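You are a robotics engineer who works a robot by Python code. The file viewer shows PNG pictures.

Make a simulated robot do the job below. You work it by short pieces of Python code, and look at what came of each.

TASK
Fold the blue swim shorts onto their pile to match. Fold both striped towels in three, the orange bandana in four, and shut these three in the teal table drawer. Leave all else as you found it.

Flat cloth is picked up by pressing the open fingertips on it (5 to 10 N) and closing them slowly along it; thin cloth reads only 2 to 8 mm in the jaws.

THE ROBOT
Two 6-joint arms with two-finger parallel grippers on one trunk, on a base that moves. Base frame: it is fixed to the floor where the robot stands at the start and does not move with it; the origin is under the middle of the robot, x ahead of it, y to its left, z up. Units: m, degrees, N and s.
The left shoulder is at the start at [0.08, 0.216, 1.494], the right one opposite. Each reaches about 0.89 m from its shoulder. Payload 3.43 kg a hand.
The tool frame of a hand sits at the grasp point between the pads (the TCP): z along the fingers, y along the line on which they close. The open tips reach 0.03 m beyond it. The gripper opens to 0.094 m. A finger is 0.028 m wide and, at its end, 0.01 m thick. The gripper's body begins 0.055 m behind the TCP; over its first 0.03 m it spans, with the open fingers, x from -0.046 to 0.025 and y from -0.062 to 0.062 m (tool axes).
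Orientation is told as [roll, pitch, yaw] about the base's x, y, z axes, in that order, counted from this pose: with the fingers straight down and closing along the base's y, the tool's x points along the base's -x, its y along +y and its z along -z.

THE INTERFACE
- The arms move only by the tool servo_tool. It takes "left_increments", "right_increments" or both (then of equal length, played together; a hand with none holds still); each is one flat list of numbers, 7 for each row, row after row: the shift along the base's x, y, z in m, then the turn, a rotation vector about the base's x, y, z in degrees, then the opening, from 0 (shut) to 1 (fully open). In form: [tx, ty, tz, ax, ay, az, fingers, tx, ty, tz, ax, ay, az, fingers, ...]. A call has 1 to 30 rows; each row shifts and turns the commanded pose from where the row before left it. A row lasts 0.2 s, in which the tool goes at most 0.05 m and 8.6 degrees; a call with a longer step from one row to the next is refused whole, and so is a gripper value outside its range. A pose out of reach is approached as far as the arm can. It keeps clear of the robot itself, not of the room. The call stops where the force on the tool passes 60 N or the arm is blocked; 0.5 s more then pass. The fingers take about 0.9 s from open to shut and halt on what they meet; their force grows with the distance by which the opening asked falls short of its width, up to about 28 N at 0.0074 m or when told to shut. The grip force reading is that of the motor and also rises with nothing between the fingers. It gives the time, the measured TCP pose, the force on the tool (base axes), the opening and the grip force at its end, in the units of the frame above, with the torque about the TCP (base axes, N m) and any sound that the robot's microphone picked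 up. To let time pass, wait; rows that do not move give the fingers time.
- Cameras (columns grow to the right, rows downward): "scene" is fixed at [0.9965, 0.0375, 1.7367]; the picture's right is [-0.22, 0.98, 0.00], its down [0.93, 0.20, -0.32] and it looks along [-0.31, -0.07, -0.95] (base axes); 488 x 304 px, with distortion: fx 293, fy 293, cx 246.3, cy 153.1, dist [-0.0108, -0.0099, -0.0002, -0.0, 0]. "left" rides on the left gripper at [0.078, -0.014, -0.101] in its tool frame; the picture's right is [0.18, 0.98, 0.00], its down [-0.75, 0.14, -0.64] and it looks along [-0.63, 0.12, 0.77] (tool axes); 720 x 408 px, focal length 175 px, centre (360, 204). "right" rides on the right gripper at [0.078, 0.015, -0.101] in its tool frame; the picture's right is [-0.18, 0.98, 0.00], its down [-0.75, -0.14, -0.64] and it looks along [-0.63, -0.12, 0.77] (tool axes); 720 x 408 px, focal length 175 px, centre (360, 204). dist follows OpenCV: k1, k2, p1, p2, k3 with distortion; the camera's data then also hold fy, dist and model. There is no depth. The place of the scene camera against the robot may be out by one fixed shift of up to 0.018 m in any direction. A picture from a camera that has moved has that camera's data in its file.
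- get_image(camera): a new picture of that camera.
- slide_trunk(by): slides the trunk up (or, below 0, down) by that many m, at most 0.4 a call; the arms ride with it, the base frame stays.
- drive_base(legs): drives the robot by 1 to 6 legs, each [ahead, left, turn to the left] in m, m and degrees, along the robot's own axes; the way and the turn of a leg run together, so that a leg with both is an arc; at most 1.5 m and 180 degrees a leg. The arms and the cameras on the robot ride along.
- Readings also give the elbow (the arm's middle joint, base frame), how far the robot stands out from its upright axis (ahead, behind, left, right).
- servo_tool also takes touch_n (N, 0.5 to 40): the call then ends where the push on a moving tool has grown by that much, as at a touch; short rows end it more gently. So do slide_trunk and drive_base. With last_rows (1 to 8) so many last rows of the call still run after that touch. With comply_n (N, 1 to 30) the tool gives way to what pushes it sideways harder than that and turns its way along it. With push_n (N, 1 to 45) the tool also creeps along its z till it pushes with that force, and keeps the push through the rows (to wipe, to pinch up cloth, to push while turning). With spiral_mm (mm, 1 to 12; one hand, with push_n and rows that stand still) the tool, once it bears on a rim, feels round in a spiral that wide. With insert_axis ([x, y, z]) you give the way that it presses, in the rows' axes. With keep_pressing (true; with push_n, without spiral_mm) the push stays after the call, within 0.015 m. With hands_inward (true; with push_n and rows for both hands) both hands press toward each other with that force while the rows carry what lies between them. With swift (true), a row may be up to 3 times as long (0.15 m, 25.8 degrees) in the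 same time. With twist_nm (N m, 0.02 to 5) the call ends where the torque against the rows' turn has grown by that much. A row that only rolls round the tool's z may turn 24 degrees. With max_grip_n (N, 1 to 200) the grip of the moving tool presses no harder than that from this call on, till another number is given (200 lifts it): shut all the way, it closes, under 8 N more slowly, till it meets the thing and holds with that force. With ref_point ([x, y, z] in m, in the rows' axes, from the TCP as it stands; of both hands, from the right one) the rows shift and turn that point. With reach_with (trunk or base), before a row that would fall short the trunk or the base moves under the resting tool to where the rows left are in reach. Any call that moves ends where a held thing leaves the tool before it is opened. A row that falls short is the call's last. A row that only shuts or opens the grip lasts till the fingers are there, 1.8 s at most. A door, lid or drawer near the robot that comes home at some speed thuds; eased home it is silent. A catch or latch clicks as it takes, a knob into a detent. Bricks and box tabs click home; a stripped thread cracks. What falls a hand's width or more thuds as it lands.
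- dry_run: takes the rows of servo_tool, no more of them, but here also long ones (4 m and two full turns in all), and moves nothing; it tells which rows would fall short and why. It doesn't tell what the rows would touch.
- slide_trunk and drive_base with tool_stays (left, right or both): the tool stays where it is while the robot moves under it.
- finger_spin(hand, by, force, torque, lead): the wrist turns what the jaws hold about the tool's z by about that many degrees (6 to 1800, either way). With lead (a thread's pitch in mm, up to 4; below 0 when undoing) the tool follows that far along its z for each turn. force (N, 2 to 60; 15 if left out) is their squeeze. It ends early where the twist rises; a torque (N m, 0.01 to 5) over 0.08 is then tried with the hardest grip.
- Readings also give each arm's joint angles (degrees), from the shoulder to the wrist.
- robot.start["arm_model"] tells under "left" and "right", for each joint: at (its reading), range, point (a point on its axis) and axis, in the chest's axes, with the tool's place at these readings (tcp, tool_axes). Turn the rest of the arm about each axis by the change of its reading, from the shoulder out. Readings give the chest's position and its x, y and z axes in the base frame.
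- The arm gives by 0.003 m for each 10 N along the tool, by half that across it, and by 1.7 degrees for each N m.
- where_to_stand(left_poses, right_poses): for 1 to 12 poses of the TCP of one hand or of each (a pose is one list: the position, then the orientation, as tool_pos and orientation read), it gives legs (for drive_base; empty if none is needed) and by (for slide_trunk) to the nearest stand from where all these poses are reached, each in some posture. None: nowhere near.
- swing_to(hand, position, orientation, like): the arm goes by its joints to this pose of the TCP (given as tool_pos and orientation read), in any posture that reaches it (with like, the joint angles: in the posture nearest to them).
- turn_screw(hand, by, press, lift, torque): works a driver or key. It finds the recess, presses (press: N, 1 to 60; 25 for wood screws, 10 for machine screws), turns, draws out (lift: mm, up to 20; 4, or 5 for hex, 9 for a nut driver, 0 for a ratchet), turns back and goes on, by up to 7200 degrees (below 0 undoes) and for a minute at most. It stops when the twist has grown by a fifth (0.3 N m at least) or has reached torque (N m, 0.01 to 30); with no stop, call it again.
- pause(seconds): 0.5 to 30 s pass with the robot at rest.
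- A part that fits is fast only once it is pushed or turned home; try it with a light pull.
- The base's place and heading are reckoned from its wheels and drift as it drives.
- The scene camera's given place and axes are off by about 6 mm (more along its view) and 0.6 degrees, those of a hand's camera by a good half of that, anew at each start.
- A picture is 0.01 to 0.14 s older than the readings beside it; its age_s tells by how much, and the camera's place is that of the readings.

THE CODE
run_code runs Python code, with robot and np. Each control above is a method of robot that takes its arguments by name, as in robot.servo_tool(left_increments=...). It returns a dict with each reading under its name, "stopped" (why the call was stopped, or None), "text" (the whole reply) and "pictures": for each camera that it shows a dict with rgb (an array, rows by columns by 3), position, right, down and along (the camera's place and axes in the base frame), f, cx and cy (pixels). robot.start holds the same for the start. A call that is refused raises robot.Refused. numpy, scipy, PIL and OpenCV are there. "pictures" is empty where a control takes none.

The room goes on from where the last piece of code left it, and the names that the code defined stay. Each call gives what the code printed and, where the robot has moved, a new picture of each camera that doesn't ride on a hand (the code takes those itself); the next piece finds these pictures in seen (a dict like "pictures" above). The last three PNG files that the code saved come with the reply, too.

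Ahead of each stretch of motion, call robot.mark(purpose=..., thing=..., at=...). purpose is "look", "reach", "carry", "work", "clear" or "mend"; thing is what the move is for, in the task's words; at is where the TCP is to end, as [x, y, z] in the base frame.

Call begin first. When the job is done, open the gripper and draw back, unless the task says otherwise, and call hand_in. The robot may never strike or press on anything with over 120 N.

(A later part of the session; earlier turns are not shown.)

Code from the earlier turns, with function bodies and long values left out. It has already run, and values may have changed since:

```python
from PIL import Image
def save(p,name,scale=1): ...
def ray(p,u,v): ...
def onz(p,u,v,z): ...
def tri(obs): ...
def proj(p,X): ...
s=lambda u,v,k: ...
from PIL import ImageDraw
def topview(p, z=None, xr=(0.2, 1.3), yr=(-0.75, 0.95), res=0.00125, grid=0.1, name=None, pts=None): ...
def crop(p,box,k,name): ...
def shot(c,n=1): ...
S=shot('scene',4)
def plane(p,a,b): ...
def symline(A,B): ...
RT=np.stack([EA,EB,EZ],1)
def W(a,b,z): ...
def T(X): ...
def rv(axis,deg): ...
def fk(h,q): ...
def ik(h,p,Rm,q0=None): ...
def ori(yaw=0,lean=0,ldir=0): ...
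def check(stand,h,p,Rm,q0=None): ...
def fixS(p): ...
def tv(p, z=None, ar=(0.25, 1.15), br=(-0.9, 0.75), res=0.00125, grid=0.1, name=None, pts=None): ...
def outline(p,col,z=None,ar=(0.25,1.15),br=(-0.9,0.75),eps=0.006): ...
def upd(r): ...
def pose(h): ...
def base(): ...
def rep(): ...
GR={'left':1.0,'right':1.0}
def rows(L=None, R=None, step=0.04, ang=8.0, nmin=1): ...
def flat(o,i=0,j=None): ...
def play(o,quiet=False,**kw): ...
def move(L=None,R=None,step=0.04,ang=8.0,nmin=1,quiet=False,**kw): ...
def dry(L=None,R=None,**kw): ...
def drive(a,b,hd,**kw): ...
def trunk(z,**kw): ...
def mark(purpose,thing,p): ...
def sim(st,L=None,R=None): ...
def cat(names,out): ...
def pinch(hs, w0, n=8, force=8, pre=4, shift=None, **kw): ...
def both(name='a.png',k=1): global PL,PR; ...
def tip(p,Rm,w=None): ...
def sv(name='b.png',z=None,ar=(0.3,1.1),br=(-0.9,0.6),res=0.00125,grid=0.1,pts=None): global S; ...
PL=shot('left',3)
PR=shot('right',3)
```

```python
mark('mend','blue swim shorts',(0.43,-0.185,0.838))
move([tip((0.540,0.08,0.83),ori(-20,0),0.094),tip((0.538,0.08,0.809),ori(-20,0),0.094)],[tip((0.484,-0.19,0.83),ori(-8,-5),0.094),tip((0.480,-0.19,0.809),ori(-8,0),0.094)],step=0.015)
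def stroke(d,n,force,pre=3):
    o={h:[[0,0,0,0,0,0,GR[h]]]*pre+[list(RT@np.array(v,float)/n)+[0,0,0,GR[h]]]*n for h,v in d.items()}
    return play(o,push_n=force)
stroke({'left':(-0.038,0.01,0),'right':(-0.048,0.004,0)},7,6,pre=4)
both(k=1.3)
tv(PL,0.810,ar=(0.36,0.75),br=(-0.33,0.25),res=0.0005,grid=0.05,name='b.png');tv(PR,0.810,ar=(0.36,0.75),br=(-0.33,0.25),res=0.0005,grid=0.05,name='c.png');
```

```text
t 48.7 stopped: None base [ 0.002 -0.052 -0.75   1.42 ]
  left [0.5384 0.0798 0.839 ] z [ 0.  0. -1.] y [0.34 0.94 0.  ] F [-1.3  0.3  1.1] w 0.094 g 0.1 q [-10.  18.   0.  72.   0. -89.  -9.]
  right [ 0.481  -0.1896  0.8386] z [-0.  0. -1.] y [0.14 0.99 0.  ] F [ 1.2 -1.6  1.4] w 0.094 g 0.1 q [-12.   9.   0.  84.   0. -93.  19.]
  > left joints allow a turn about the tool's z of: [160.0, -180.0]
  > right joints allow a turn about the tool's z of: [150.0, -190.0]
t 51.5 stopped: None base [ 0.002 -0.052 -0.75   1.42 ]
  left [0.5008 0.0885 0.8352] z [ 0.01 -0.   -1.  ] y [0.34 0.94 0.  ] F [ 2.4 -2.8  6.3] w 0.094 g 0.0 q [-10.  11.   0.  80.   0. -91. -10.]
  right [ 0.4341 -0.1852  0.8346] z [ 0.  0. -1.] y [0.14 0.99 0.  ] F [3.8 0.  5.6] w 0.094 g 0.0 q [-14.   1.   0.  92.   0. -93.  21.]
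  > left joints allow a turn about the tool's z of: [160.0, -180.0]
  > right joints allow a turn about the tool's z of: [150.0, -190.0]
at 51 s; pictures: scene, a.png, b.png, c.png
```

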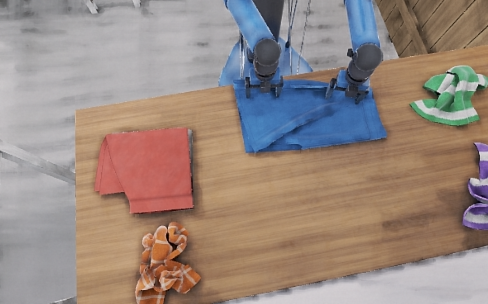

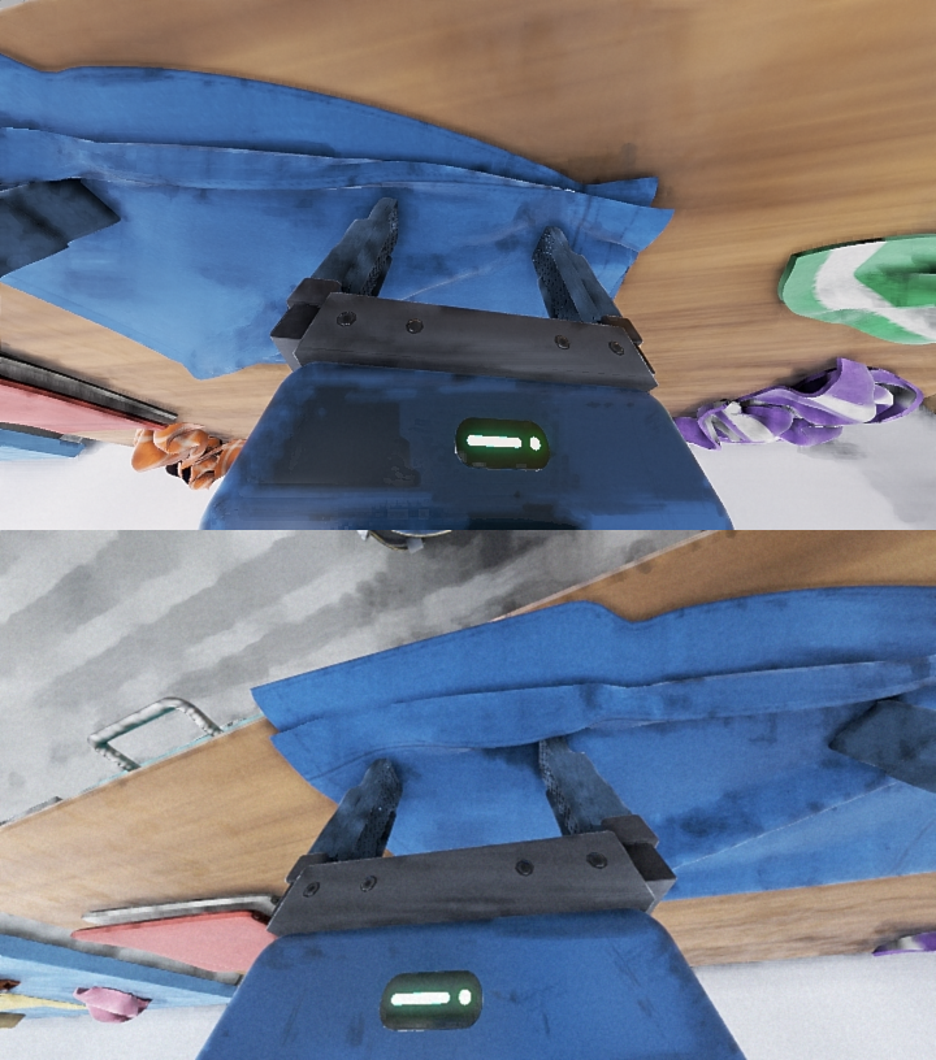

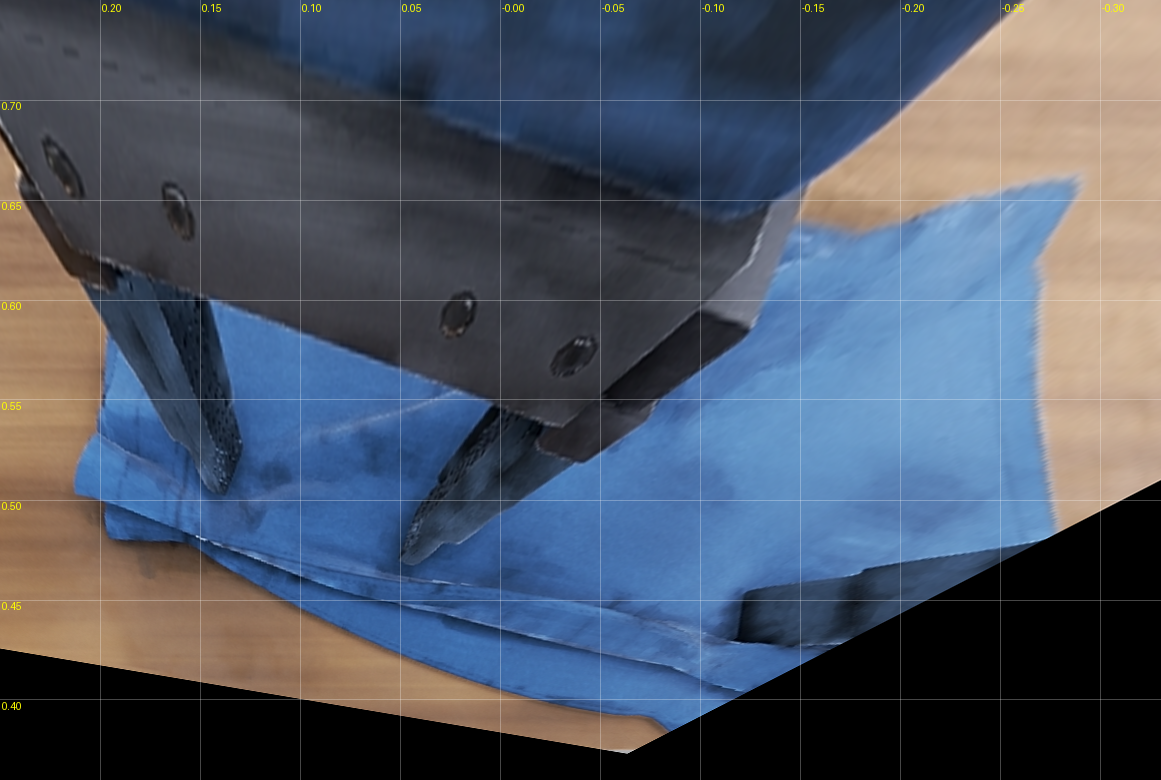

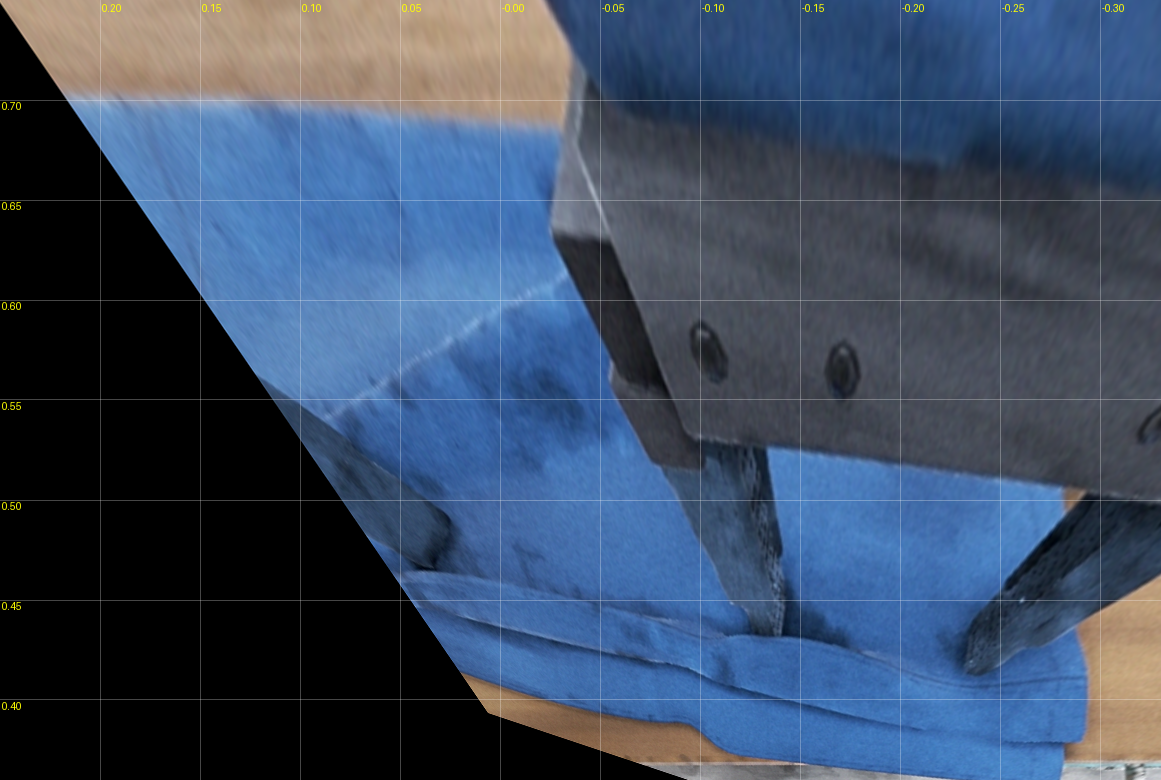

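```python
move([tip((0.500,0.089,0.8100),ori(-20,0)),tip((0.462,0.10,0.8100),ori(-20,0))],[tip((0.433,-0.185,0.8095),ori(-8,0)),tip((0.388,-0.181,0.8095),ori(-8,0))],step=0.008,nmin=2)
both(k=1.3)
tv(PL,0.810,ar=(0.3,0.7),br=(-0.33,0.25),res=0.0005,grid=0.05,name='b.png');tv(PR,0.810,ar=(0.3,0.7),br=(-0.33,0.25),res=0.0005,grid=0.05,name='c.png');
```

```text
t 53.4 stopped: None base [ 0.002 -0.052 -0.75   1.42 ]
  left [0.4608 0.101  0.8375] z [-0.01  0.   -1.  ] y [ 0.34  0.94 -0.  ] F [ 0.3 -0.2  0.6] w 0.094 g 0.0 q [ -9.   4.   0.  89.   0. -94. -10.]
  right [ 0.3862 -0.1814  0.8373] z [-0. -0. -1.] y [ 0.14  0.99 -0.  ] F [ 2.4 -0.2  1.9] w 0.094 g 0.1 q [-16.  -6.   0. 100.   0. -94.  23.]
  > left joints allow a turn about the tool's z of: [160.0, -180.0]
  > right joints allow a turn about the tool's z of: [140.0, -190.0]
at 53 s; pictures: scene, a.png, b.png, c.png
```

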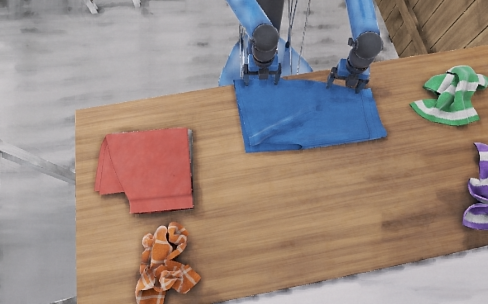

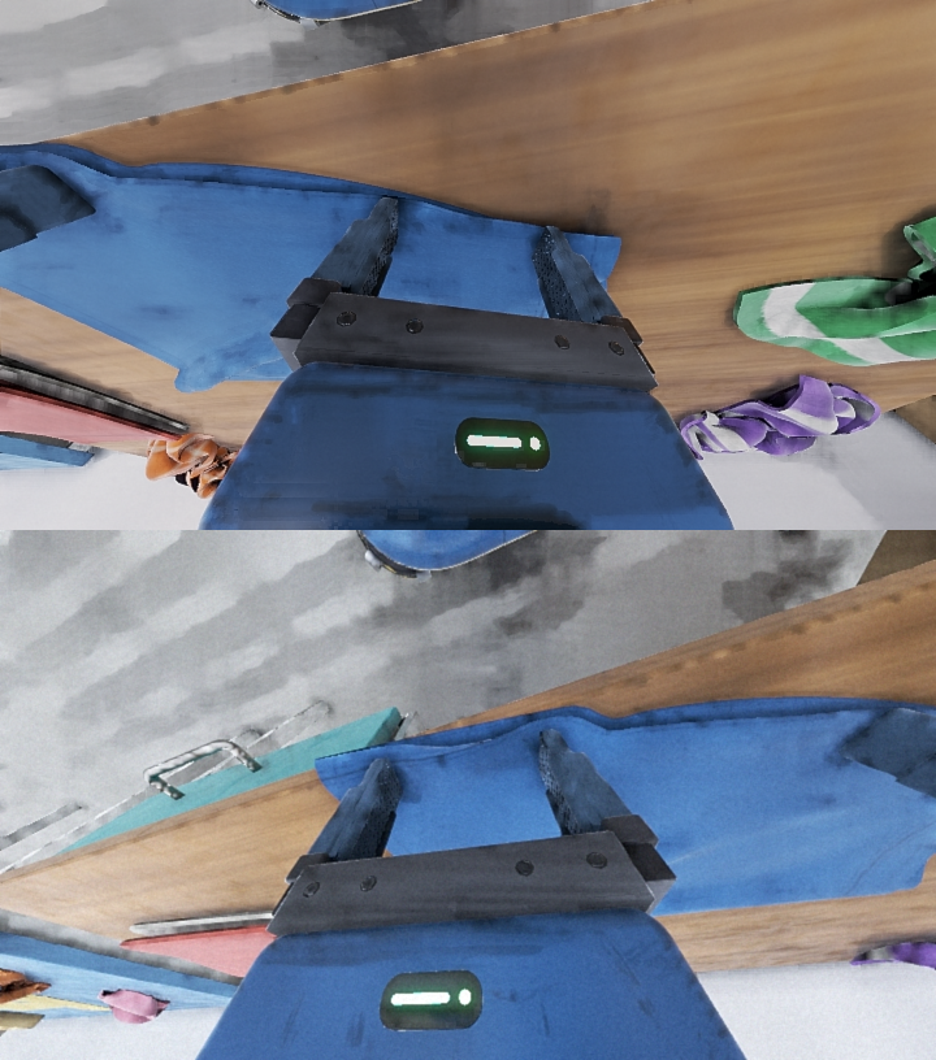

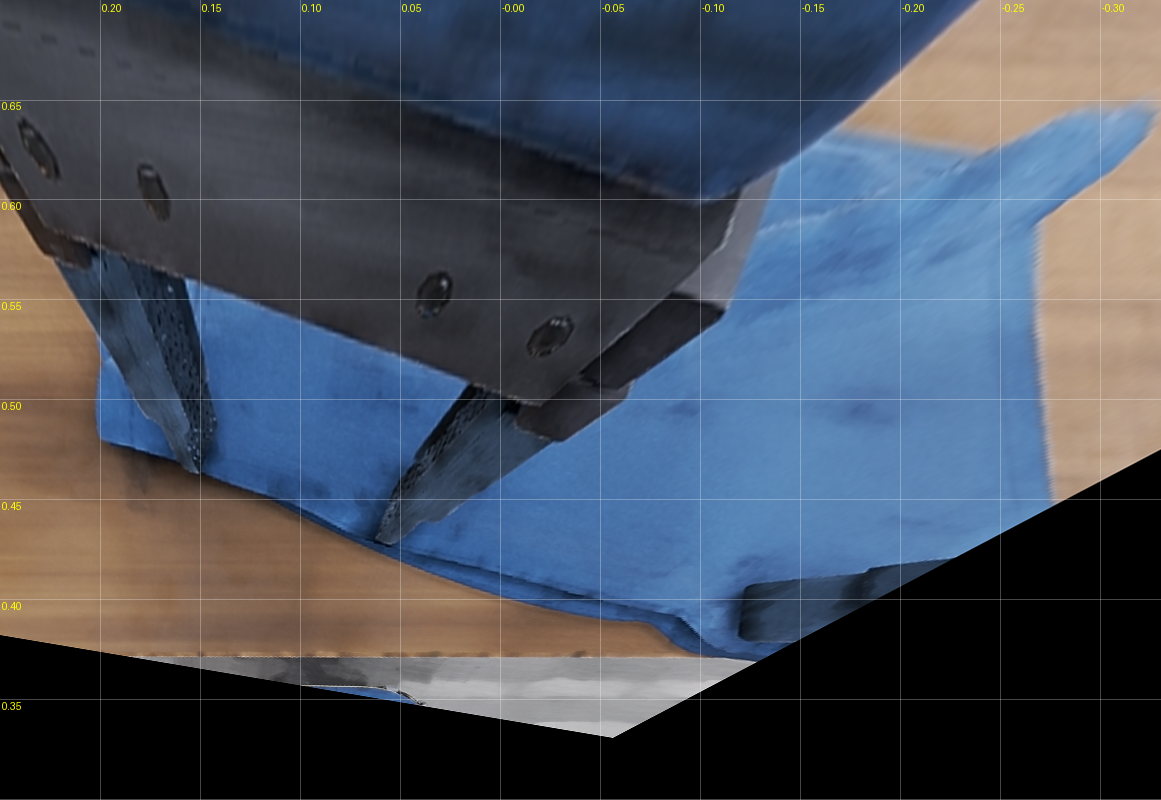

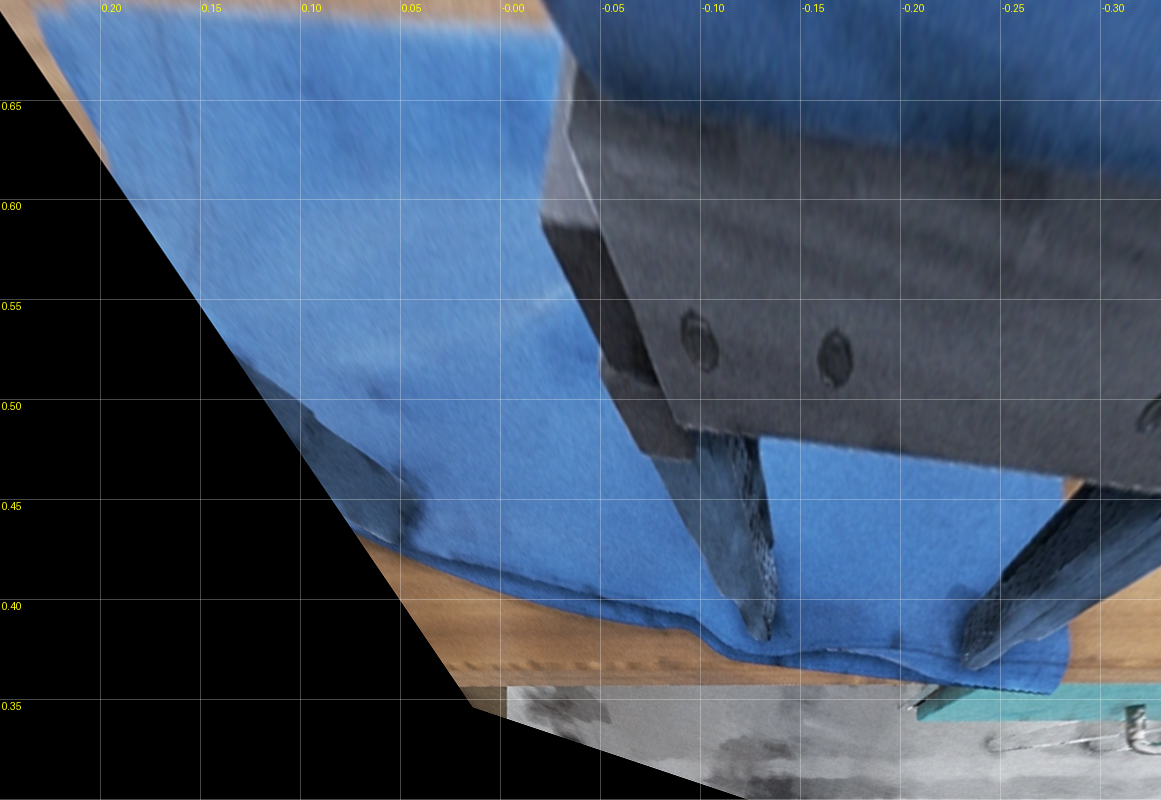

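```python
mark('reach','blue swim shorts waistband',(0.655,0.16,0.838))
move([((0.462,0.10,0.865),ori(-15,0),0.09),((0.52,0.13,0.93),ori(22,0),0.06)],[((0.386,-0.181,0.865),ori(-5,0),0.09),((0.44,-0.15,0.93),ori(22,12),0.06)])
sv(ar=(0.3,0.9),br=(-0.45,0.35),res=0.0007,grid=0.05,z=0.807,name='a.png')
drive(0.07,0.31,-25)
sv(ar=(0.3,0.9),br=(-0.45,0.35),res=0.0007,grid=0.05,z=0.807)
both('c.png',k=1.3)
```

```text
t 55.1 stopped: None base [ 0.002 -0.052 -0.75   1.42 ]
  left [0.5211 0.1301 0.9291] z [-0.  0. -1.] y [-0.38  0.93  0.  ] F [-0.4  0.5 -0.4] w 0.0605 g 0.0 q [  -4.   14.    0.   93.   -0. -107.   27.]
  right [ 0.4407 -0.1502  0.9299] z [ 0.2   0.   -0.98] y [-0.36  0.93 -0.07] F [-1.1  0.6  0.4] w 0.0605 g 0.0 q [-21.  -1.   0. 111.  -4. -99.  -3.]
  > left joints allow a turn about the tool's z of: [190.0, -140.0]
  > right joints allow a turn about the tool's z of: [170.0, -170.0]
t 58.3 stopped: None base [  0.074   0.325 -24.65    1.42 ]
  left [0.6214 0.2762 0.9291] z [ 0.  0. -1.] y [0.03 1.   0.  ] F [0.2 0.6 0.6] w 0.0605 g 0.0 q [  -4.   14.    0.   93.   -0. -107.   27.]
  right [0.4346 0.0523 0.9299] z [ 0.19 -0.08 -0.98] y [ 0.05  1.   -0.08] F [-0.5  0.   0.5] w 0.0605 g 0.1 q [-21.  -1.   0. 111.  -4. -99.  -3.]
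at 58 s; pictures: scene, a.png, b.png, c.png
```

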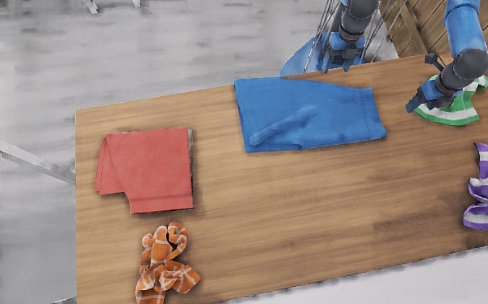

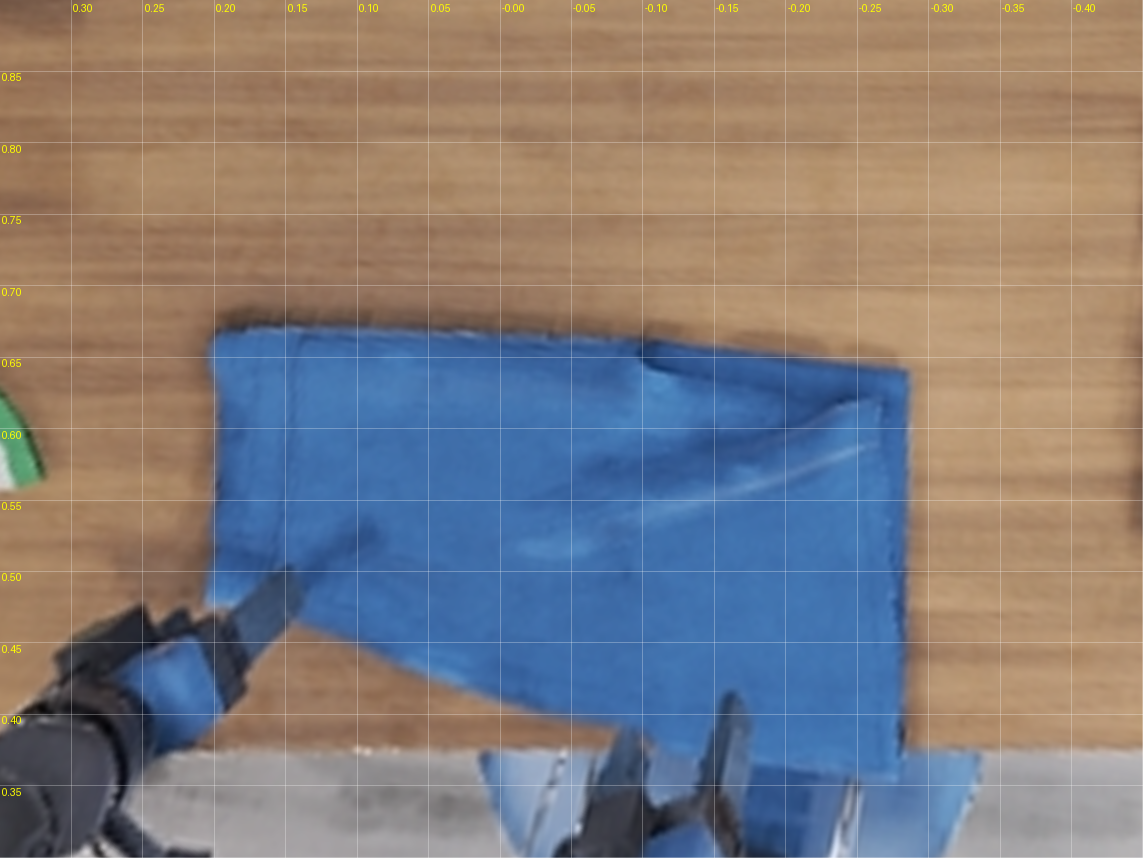

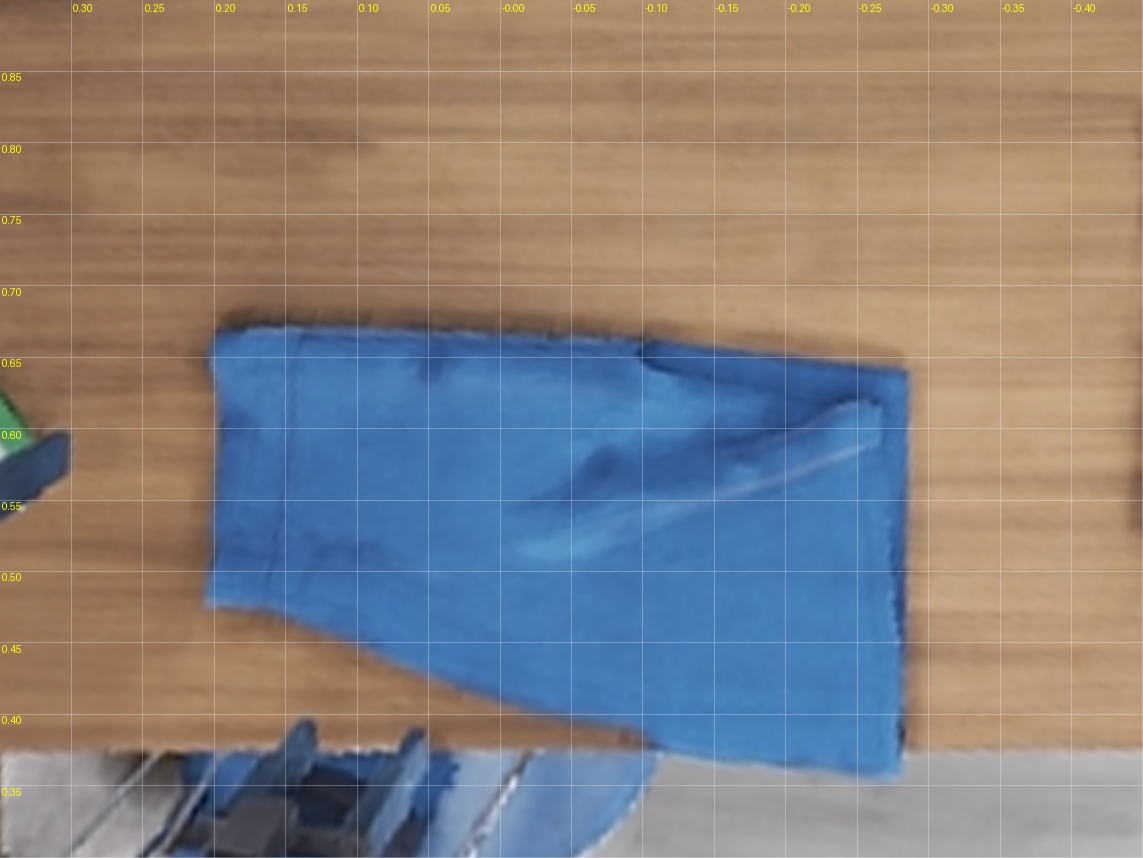

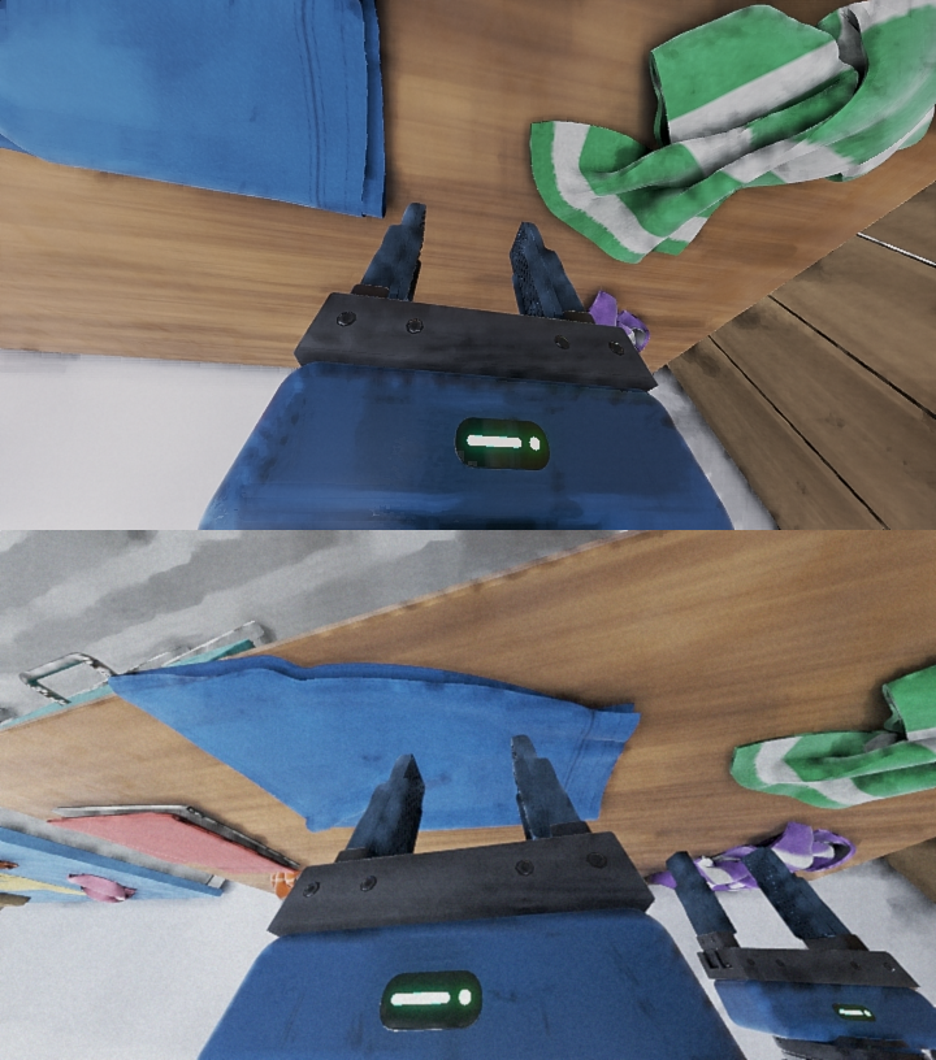

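```python
def tv2(z,ar,br,res=0.0006,name='a.png',grid=0.05,ps=None,pts=None):
    ps=ps or [PL,PR]; ns=[]
    for i,p in enumerate(ps):
        ns.append('/tmp/t%d.png'%i); tv(p,z,ar,br,res,grid,ns[-1],pts)
    cat(ns,name)
tv2(0.808,(0.35,0.75),(0.02,0.34),0.0007,ps=[PL,PR,S])
sim(base(),[tip((0.652,0.158,0.805),ori(2,0)),tip((0.65,0.03,0.93),ori(2,0))],[tip((0.497,0.164,0.807),ori(2,22,2)),tip((0.495,0.04,0.93),ori(2,22,2))])
st=(0.065,0.09,-25,1.42)
sim(st,[tip((0.64,-0.19,0.93),ori(2,0)),tip((0.635,-0.28,0.82),ori(2,15,-70))],[tip((0.485,-0.19,0.93),ori(2,22,2)),tip((0.48,-0.275,0.82),ori(2,22,-20))])
```

```text
left [0.652 0.158 0.835] [-14.  32.   0.  47.   0. -80.  40.] err 0.0 elbow [0.41 0.35 1.13]
left [0.65 0.03 0.96] [-23.  50.   0.  38.   0. -88.  50.] err 0.0 elbow [0.44 0.26 1.22]
right [0.486 0.164 0.835] [-35.   1.   0.  90.  -3. -69.   9.] err 0.0 elbow [0.1  0.1  1.06]
right [0.484 0.04  0.958] [-15.   2.   0. 111.   4. -91. -11.] err 0.0 elbow [0.1  0.09 1.06]
left [ 0.64 -0.19  0.96] [-22.  46.   0.  46.   0. -91.  49.] err 0.0 elbow [0.42 0.04 1.19]
left [ 0.632 -0.273  0.849] [-26.  52.   0.  12.   6. -46.  50.] err 0.0268 elbow [0.42 0.01 1.23]
right [ 0.474 -0.19   0.958] [-16.   2.   0. 111.   4. -91. -10.] err 0.0 elbow [ 0.09 -0.15  1.06]
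right [ 0.469 -0.271  0.848] [ -8.   2.   0.  91.  -1. -71. -19.] err 0.0 elbow [ 0.09 -0.15  1.06]
at 58 s; pictures: t1.png, t2.png, a.png
```

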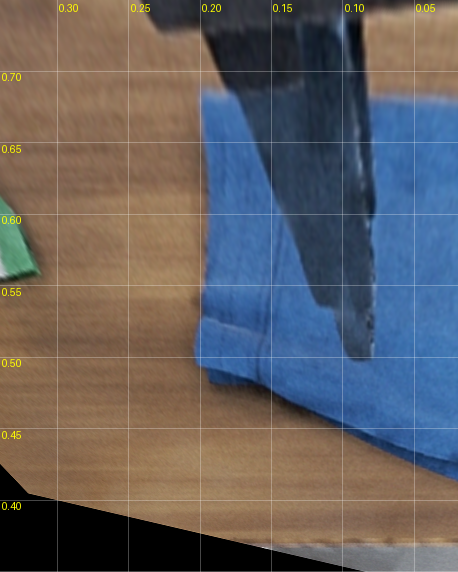

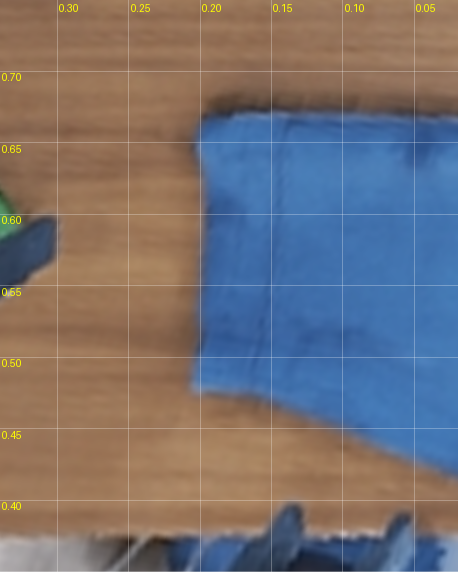

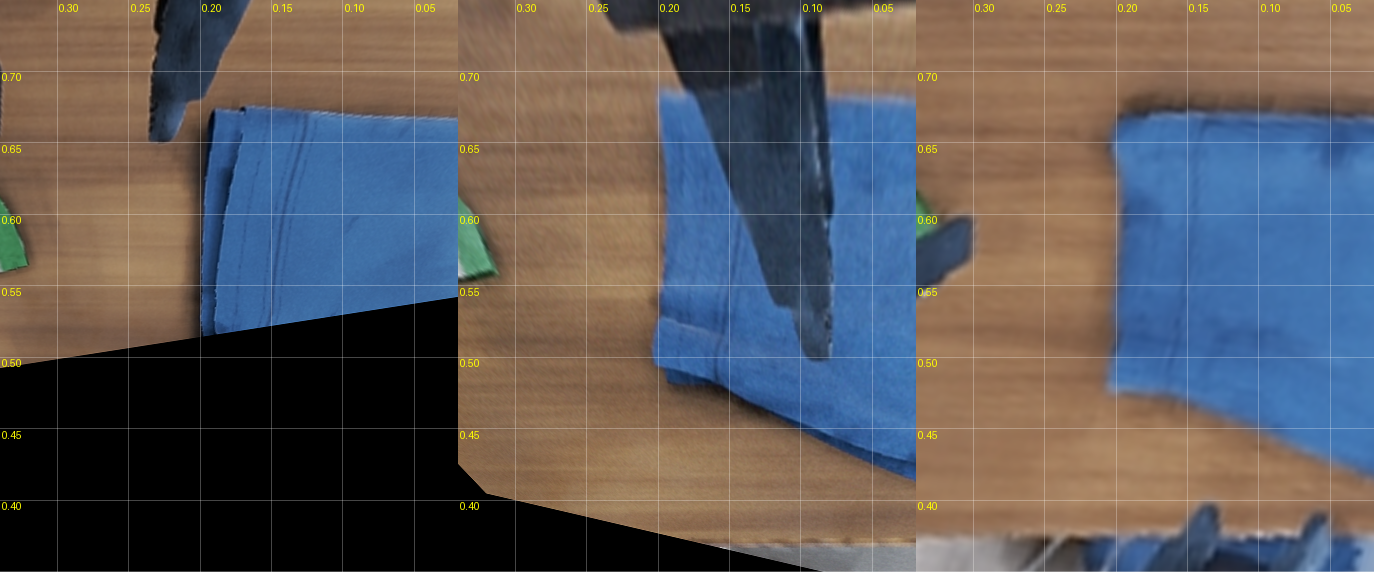

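```python
import io
def tvimg(p,z,ar,br,res,grid,pts=None):
    im=tv(p,z,ar,br,res); I=Image.fromarray(im); d=ImageDraw.Draw(I,'RGBA')
    for x in np.arange(np.ceil(ar[0]/grid-1e-6)*grid,ar[1],grid):
        r=(ar[1]-x)/res; d.line([(0,r),(I.width,r)],fill=(255,255,255,70)); d.text((2,r),'%.2f'%x,fill=(255,255,0,255))
    for y in np.arange(np.ceil(br[0]/grid-1e-6)*grid,br[1],grid):
        c=(br[1]-y)/res; d.line([(c,0),(c,I.height)],fill=(255,255,255,70)); d.text((c+2,2),'%.2f'%y,fill=(255,255,0,255))
    for q in (pts if pts is not None else []):
        c=(br[1]-q[1])/res; r=(ar[1]-q[0])/res; d.ellipse([c-3,r-3,c+3,r+3],outline=(255,0,255,255))
    return np.array(I)
def tv2(z,ar,br,res=0.0006,name='a.png',grid=0.05,ps=None,pts=None,vert=False):
    ims=[tvimg(p,z,ar,br,res,grid,pts) for p in (ps or [PL,PR])]
    Image.fromarray(np.vstack(ims) if vert else np.hstack(ims)).save(name)
Lw=[tip((0.652,0.150,0.897),ori(0,0),0.06)];Rw=[tip((0.503,0.156,0.900),ori(0,22,0),0.06)]
dry(Lw,Rw)
move(Lw,Rw)
trunk(base()[3]-0.085)
pinch(['left','right'],0.06,n=9,pre=5,shift={'left':(0,-0.022,0),'right':(0,-0.022,0)})
both(k=1.3)
```

```text
4 rows
every row is in reach
t 59.6 stopped: None base [  0.074   0.325 -24.65    1.42 ]
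  left [0.651  0.1496 0.9279] z [ 0.  0. -1.] y [0. 1. 0.] F [-0.2  0.8  1. ] w 0.0605 g 0.1 q [-14.  30.   0.  68.   0. -98.  39.]
  right [0.4907 0.1558 0.9285] z [ 0.37  0.   -0.93] y [-0.  1.  0.] F [-1.5 -2.4  0. ] w 0.0605 g 0.1 q [-35.   2.   0. 105.  -4. -86.  10.]
  > left joints allow a turn about the tool's z of: [210.0, -130.0]
  > right joints allow a turn about the tool's z of: [160.0, -180.0]
t 61.2 stopped: None base [  0.074   0.325 -24.65    1.334]
  left [0.6512 0.1497 0.8431] z [ 0. -0. -1.] y [ 0.  1. -0.] F [ 0.4 -0.2  0.5] w 0.0601 g 0.1 q [-14.  30.   0.  68.   0. -98.  39.]
  right [0.491  0.1555 0.8436] z [ 0.37  0.   -0.93] y [-0.  1.  0.] F [-0.  -2.7  1.5] w 0.0605 g 0.0 q [-35.   2.   0. 105.  -4. -86.   9.]
t 64.8 stopped: None base [  0.074   0.325 -24.65    1.334]
  left [0.6501 0.1282 0.8363] z [ 0.01 -0.   -1.  ] y [0. 1. 0.] F [-2.2  4.4  9. ] w 0.0108 g 25.9 q [-16.  33.   0.  62.  -0. -95.  41.]
  right [0.4946 0.135  0.8373] z [ 0.38  0.   -0.92] y [-0.  1.  0.] F [3.  2.1 8.9] w 0.009 g 21.8 q [-31.   2.   0. 104.  -2. -84.   6.]
  > left joints allow a turn about the tool's z of: [210.0, -130.0]
  > right joints allow a turn about the tool's z of: [160.0, -170.0]
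at 65 s; pictures: scene, a.png
```

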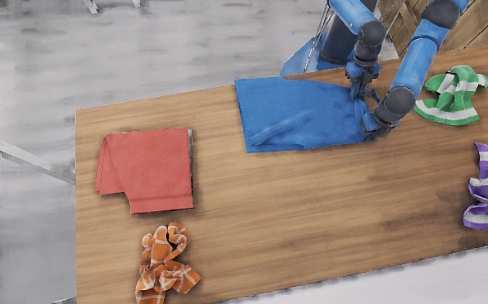

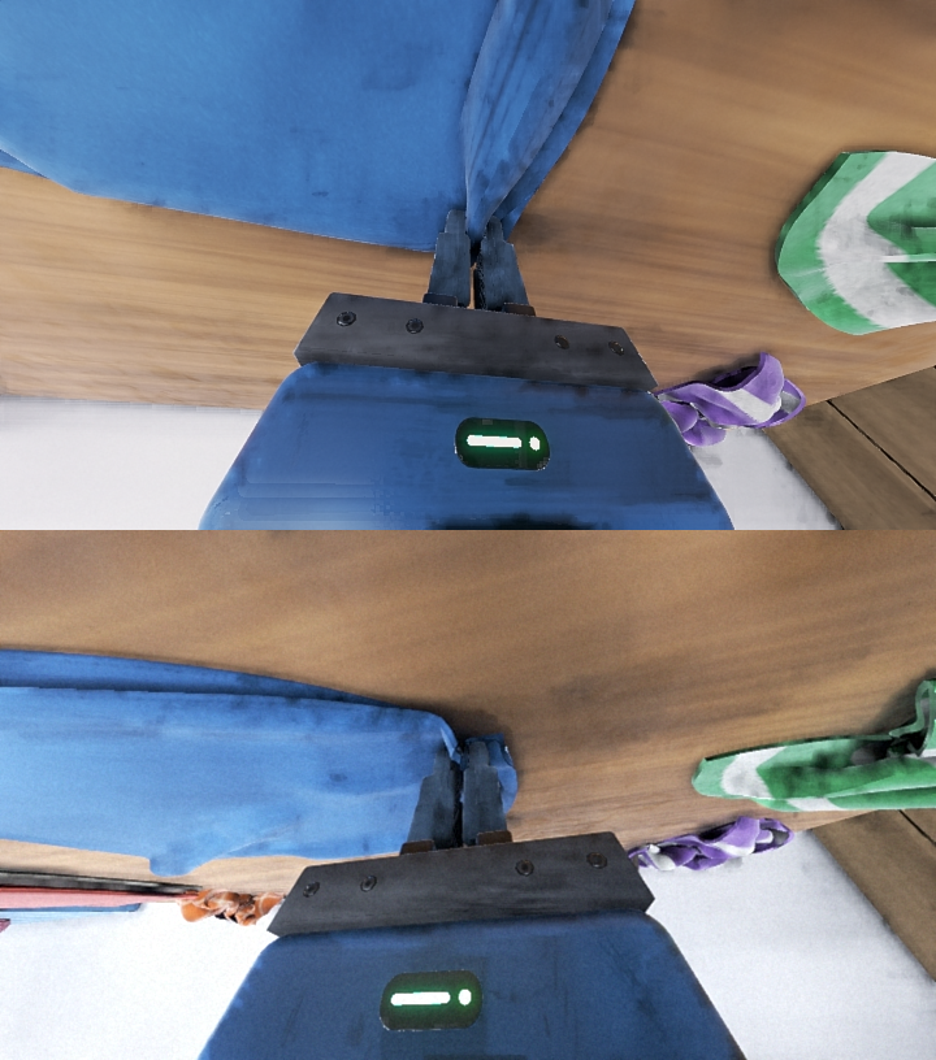

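```python
mark('work','blue swim shorts',(0.635,-0.275,0.85))
Lw=[tip((0.650,0.112,0.85),ori(0,0)),tip((0.649,0.085,0.895),ori(0,0))];Rw=[tip((0.504,0.119,0.85),ori(0,22,0)),tip((0.503,0.092,0.895),ori(0,22,0))]
move(Lw,Rw,step=0.025)
both(k=1.3)
sv(ar=(0.3,0.9),br=(-0.45,0.35),res=0.0007,grid=0.05,z=0.807)
```

```text
t 66.3 stopped: None base [  0.074   0.325 -24.65    1.334]
  left [0.6492 0.0842 0.9212] z [-0.01  0.   -1.  ] y [0. 1. 0.] F [-1.7  1.4 -0.6] w 0.0108 g 25.0 q [ -19.   40.    0.   66.    0. -105.   44.]
  right [0.492  0.0901 0.9189] z [ 0.37  0.   -0.93] y [-0.  1.  0.] F [ 2.1 -0.4 -1.2] w 0.0083 g 21.0 q [ -24.    5.    0.  116.    0. -100.   -0.]
  > left joints allow a turn about the tool's z of: [210.0, -120.0]
  > right joints allow a turn about the tool's z of: [170.0, -170.0]
at 66 s; pictures: scene, a.png, b.png
```

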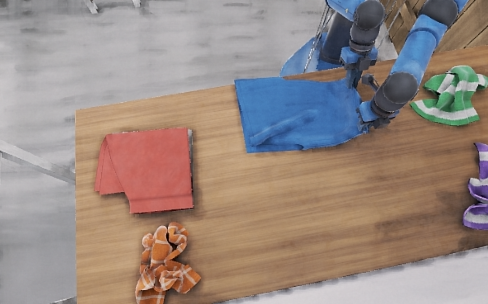

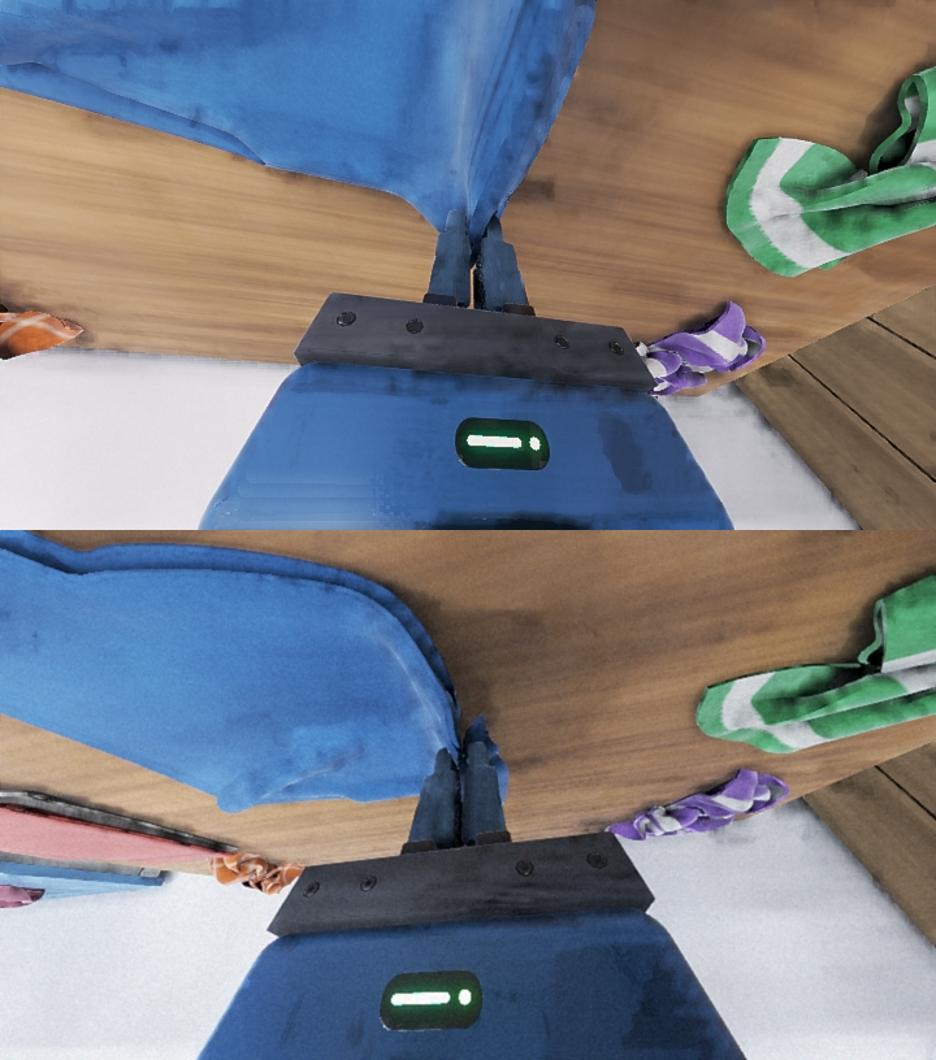

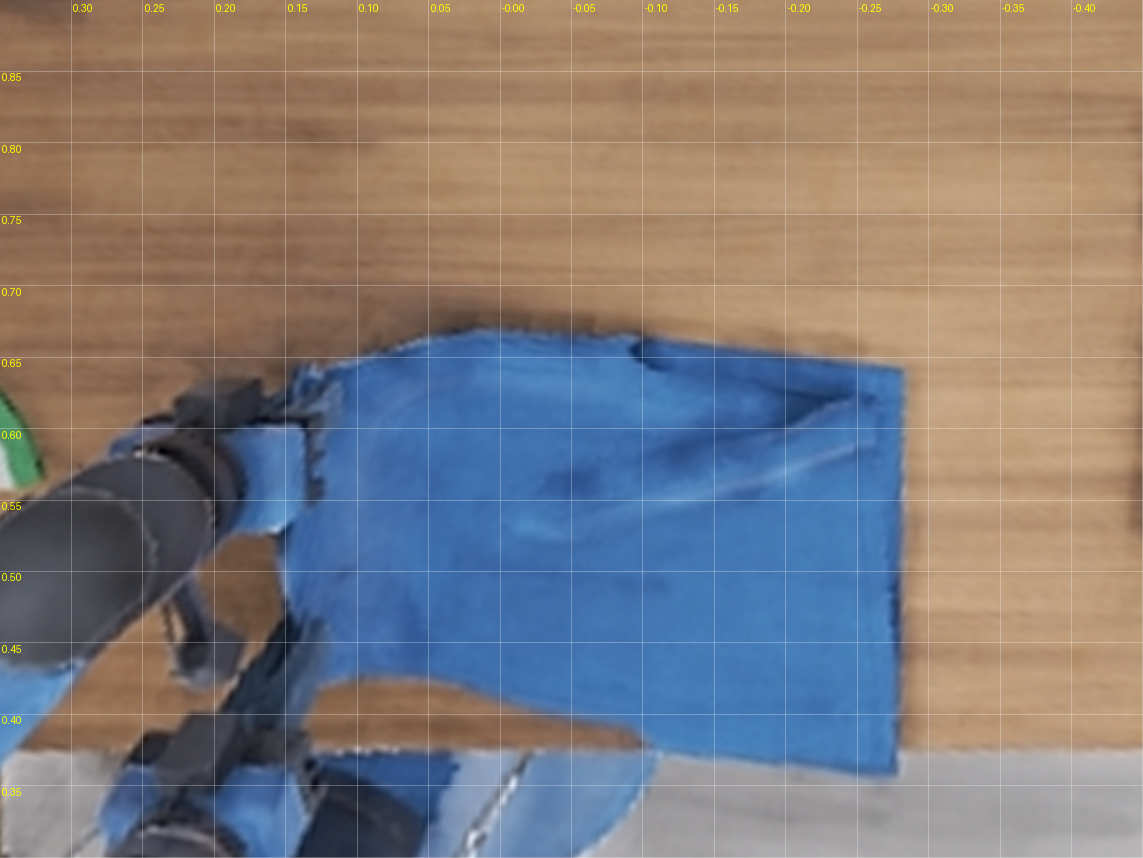

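```python
move([tip((0.648,0.055,0.93),ori(0,8,0))],[tip((0.502,0.062,0.93),ori(0,22,0))],step=0.025,quiet=True)
a,b,hd,_=base()
drive(a-0.006,b-0.225,hd)
Lw=[tip((0.638,-0.225,0.895),ori(0,15,-35)),tip((0.636,-0.262,0.855),ori(0,22,-45)),tip((0.635,-0.278,0.83),ori(0,25,-45))]
Rw=[tip((0.492,-0.22,0.895),ori(0,22,0)),tip((0.490,-0.256,0.855),ori(0,25,5)),tip((0.489,-0.272,0.83),ori(0,28,10))]
sim(base(),Lw,Rw);dry(Lw,Rw)
both(k=1.3)
```

```text
t 69.6 stopped: None base [  0.066   0.092 -24.95    1.334]
  left [ 0.6344 -0.1792  0.9599] z [ 0.13 -0.   -0.99] y [-0.  1. -0.] F [ 0.3  1.6 -0.5] w 0.0108 g 25.2 q [ -24.   41.    0.   70.   -6. -106.   47.]
  right [ 0.481  -0.1709  0.9573] z [ 0.37 -0.01 -0.93] y [ 0.01  1.   -0.01] F [ 2.  -1.   0.5] w 0.0083 g 20.3 q [ -20.    8.    0.  120.    2. -106.   -4.]
left [ 0.632 -0.221  0.924] [-26.  39.   0.  67.  -4. -91.  50.] err 0.0 elbow [0.39 0.06 1.07]
left [ 0.628 -0.254  0.883] [-28.  38.   0.  60.  -3. -75.  53.] err 0.0 elbow [0.38 0.05 1.07]
left [ 0.626 -0.269  0.857] [-29.  38.   0.  53.  -4. -67.  55.] err 0.0 elbow [0.38 0.05 1.07]
right [ 0.481 -0.22   0.923] [ -12.    6.    0.  115.    5. -100.  -11.] err 0.0 elbow [ 0.12 -0.15  0.98]
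right [ 0.477 -0.257  0.882] [ -5.   4.   0. 110.  10. -91. -18.] err 0.0 elbow [ 0.1  -0.16  0.98]
right [ 0.475 -0.274  0.856] [ -0.   3.   0. 105.  16. -85. -23.] err 0.0 elbow [ 0.1  -0.16  0.97]
5 rows
every row is in reach
at 70 s; pictures: scene, a.png
```

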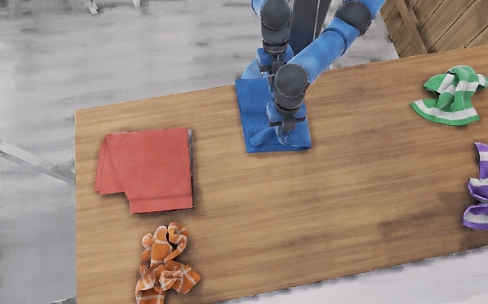

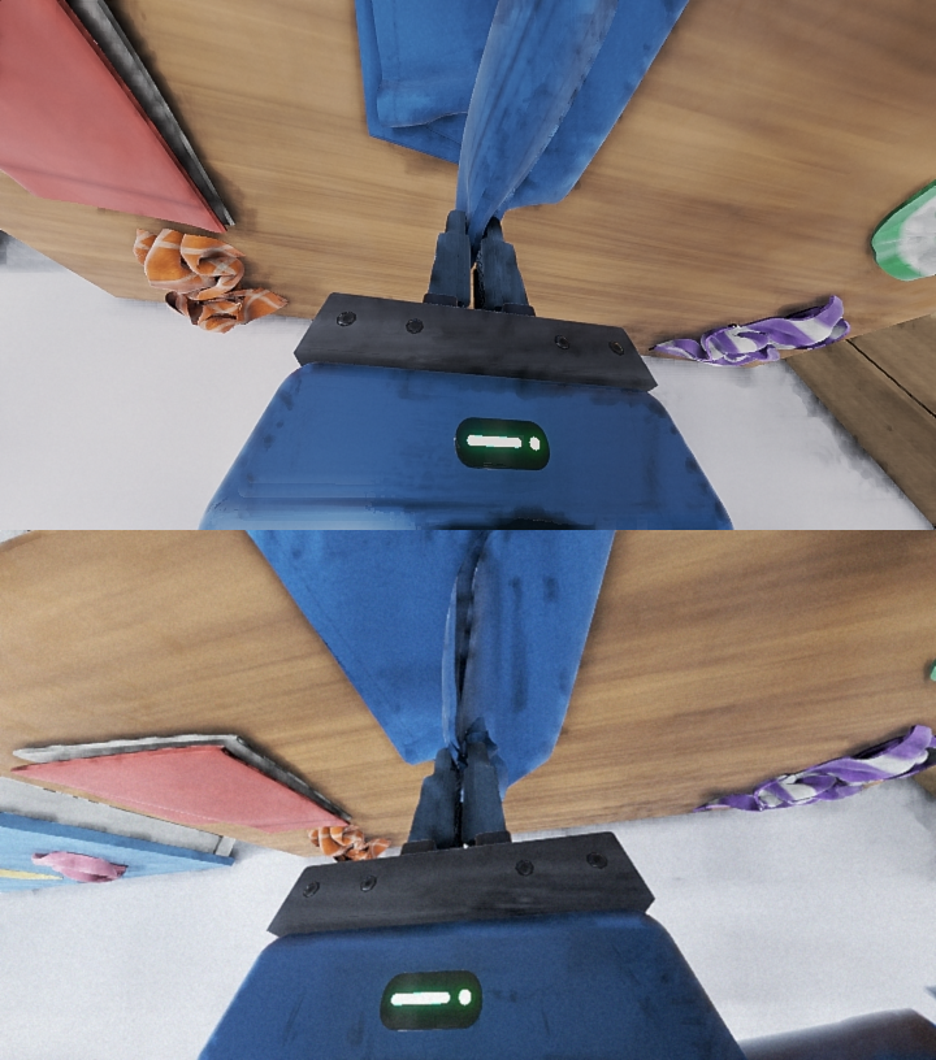

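```python
Lw=[tip((0.638,-0.225,0.90),ori(0,15,-10)),tip((0.636,-0.262,0.86),ori(0,22,-10)),tip((0.635,-0.280,0.83),ori(0,25,-10))]
Rw=[tip((0.492,-0.22,0.90),ori(0,24,5)),tip((0.490,-0.256,0.86),ori(0,28,10)),tip((0.489,-0.274,0.83),ori(0,32,10))]
sim(base(),Lw,Rw);dry(Lw,Rw,step=0.025)
move(Lw,Rw,step=0.025)
both(k=1.3)
sv(ar=(0.3,0.9),br=(-0.45,0.35),res=0.0007,grid=0.05,z=0.812)
tv2(0.812,(0.33,0.75),(-0.38,0.0),0.0007,name='c.png')
```

```text
left [ 0.63  -0.224  0.929] [-28.  41.   0.  62. -10. -93.  52.] err 0.0 elbow [0.39 0.04 1.09]
left [ 0.625 -0.26   0.888] [-32.  43.   0.  50. -16. -79.  59.] err 0.0 elbow [0.38 0.02 1.1 ]
left [ 0.623 -0.278  0.857] [-34.  47.   0.  37. -20. -68.  64.] err 0.0 elbow [0.38 0.   1.11]
right [ 0.48  -0.221  0.927] [-10.   6.   0. 116.   8. -99. -12.] err 0.0 elbow [ 0.12 -0.16  0.98]
right [ 0.476 -0.258  0.886] [ -2.   3.   0. 111.  15. -89. -19.] err 0.0 elbow [ 0.1  -0.16  0.97]
right [ 0.473 -0.277  0.855] [  1.   1.   0. 106.  19. -81. -25.] err 0.0 elbow [ 0.08 -0.16  0.97]
8 rows
every row is in reach
t 71.9 stopped: None base [  0.066   0.093 -24.95    1.334]
  left [ 0.6212 -0.277   0.8584] z [ 0.41 -0.08 -0.91] y [ 0.02  1.   -0.08] F [-0.3  1.9  5. ] w 0.0108 g 24.8 q [-34.  46.   0.  38. -20. -69.  64.]
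  right [ 0.4734 -0.2758  0.8559] z [ 0.52  0.09 -0.85] y [-0.02  1.    0.09] F [1.7 0.5 2.8] w 0.0083 g 20.4 q [  1.   1.   0. 106.  18. -81. -25.]
  > left joints allow a turn about the tool's z of: [230.0, -100.0]
  > right joints allow a turn about the tool's z of: [190.0, -140.0]
at 72 s; pictures: scene, a.png, b.png, c.png
```

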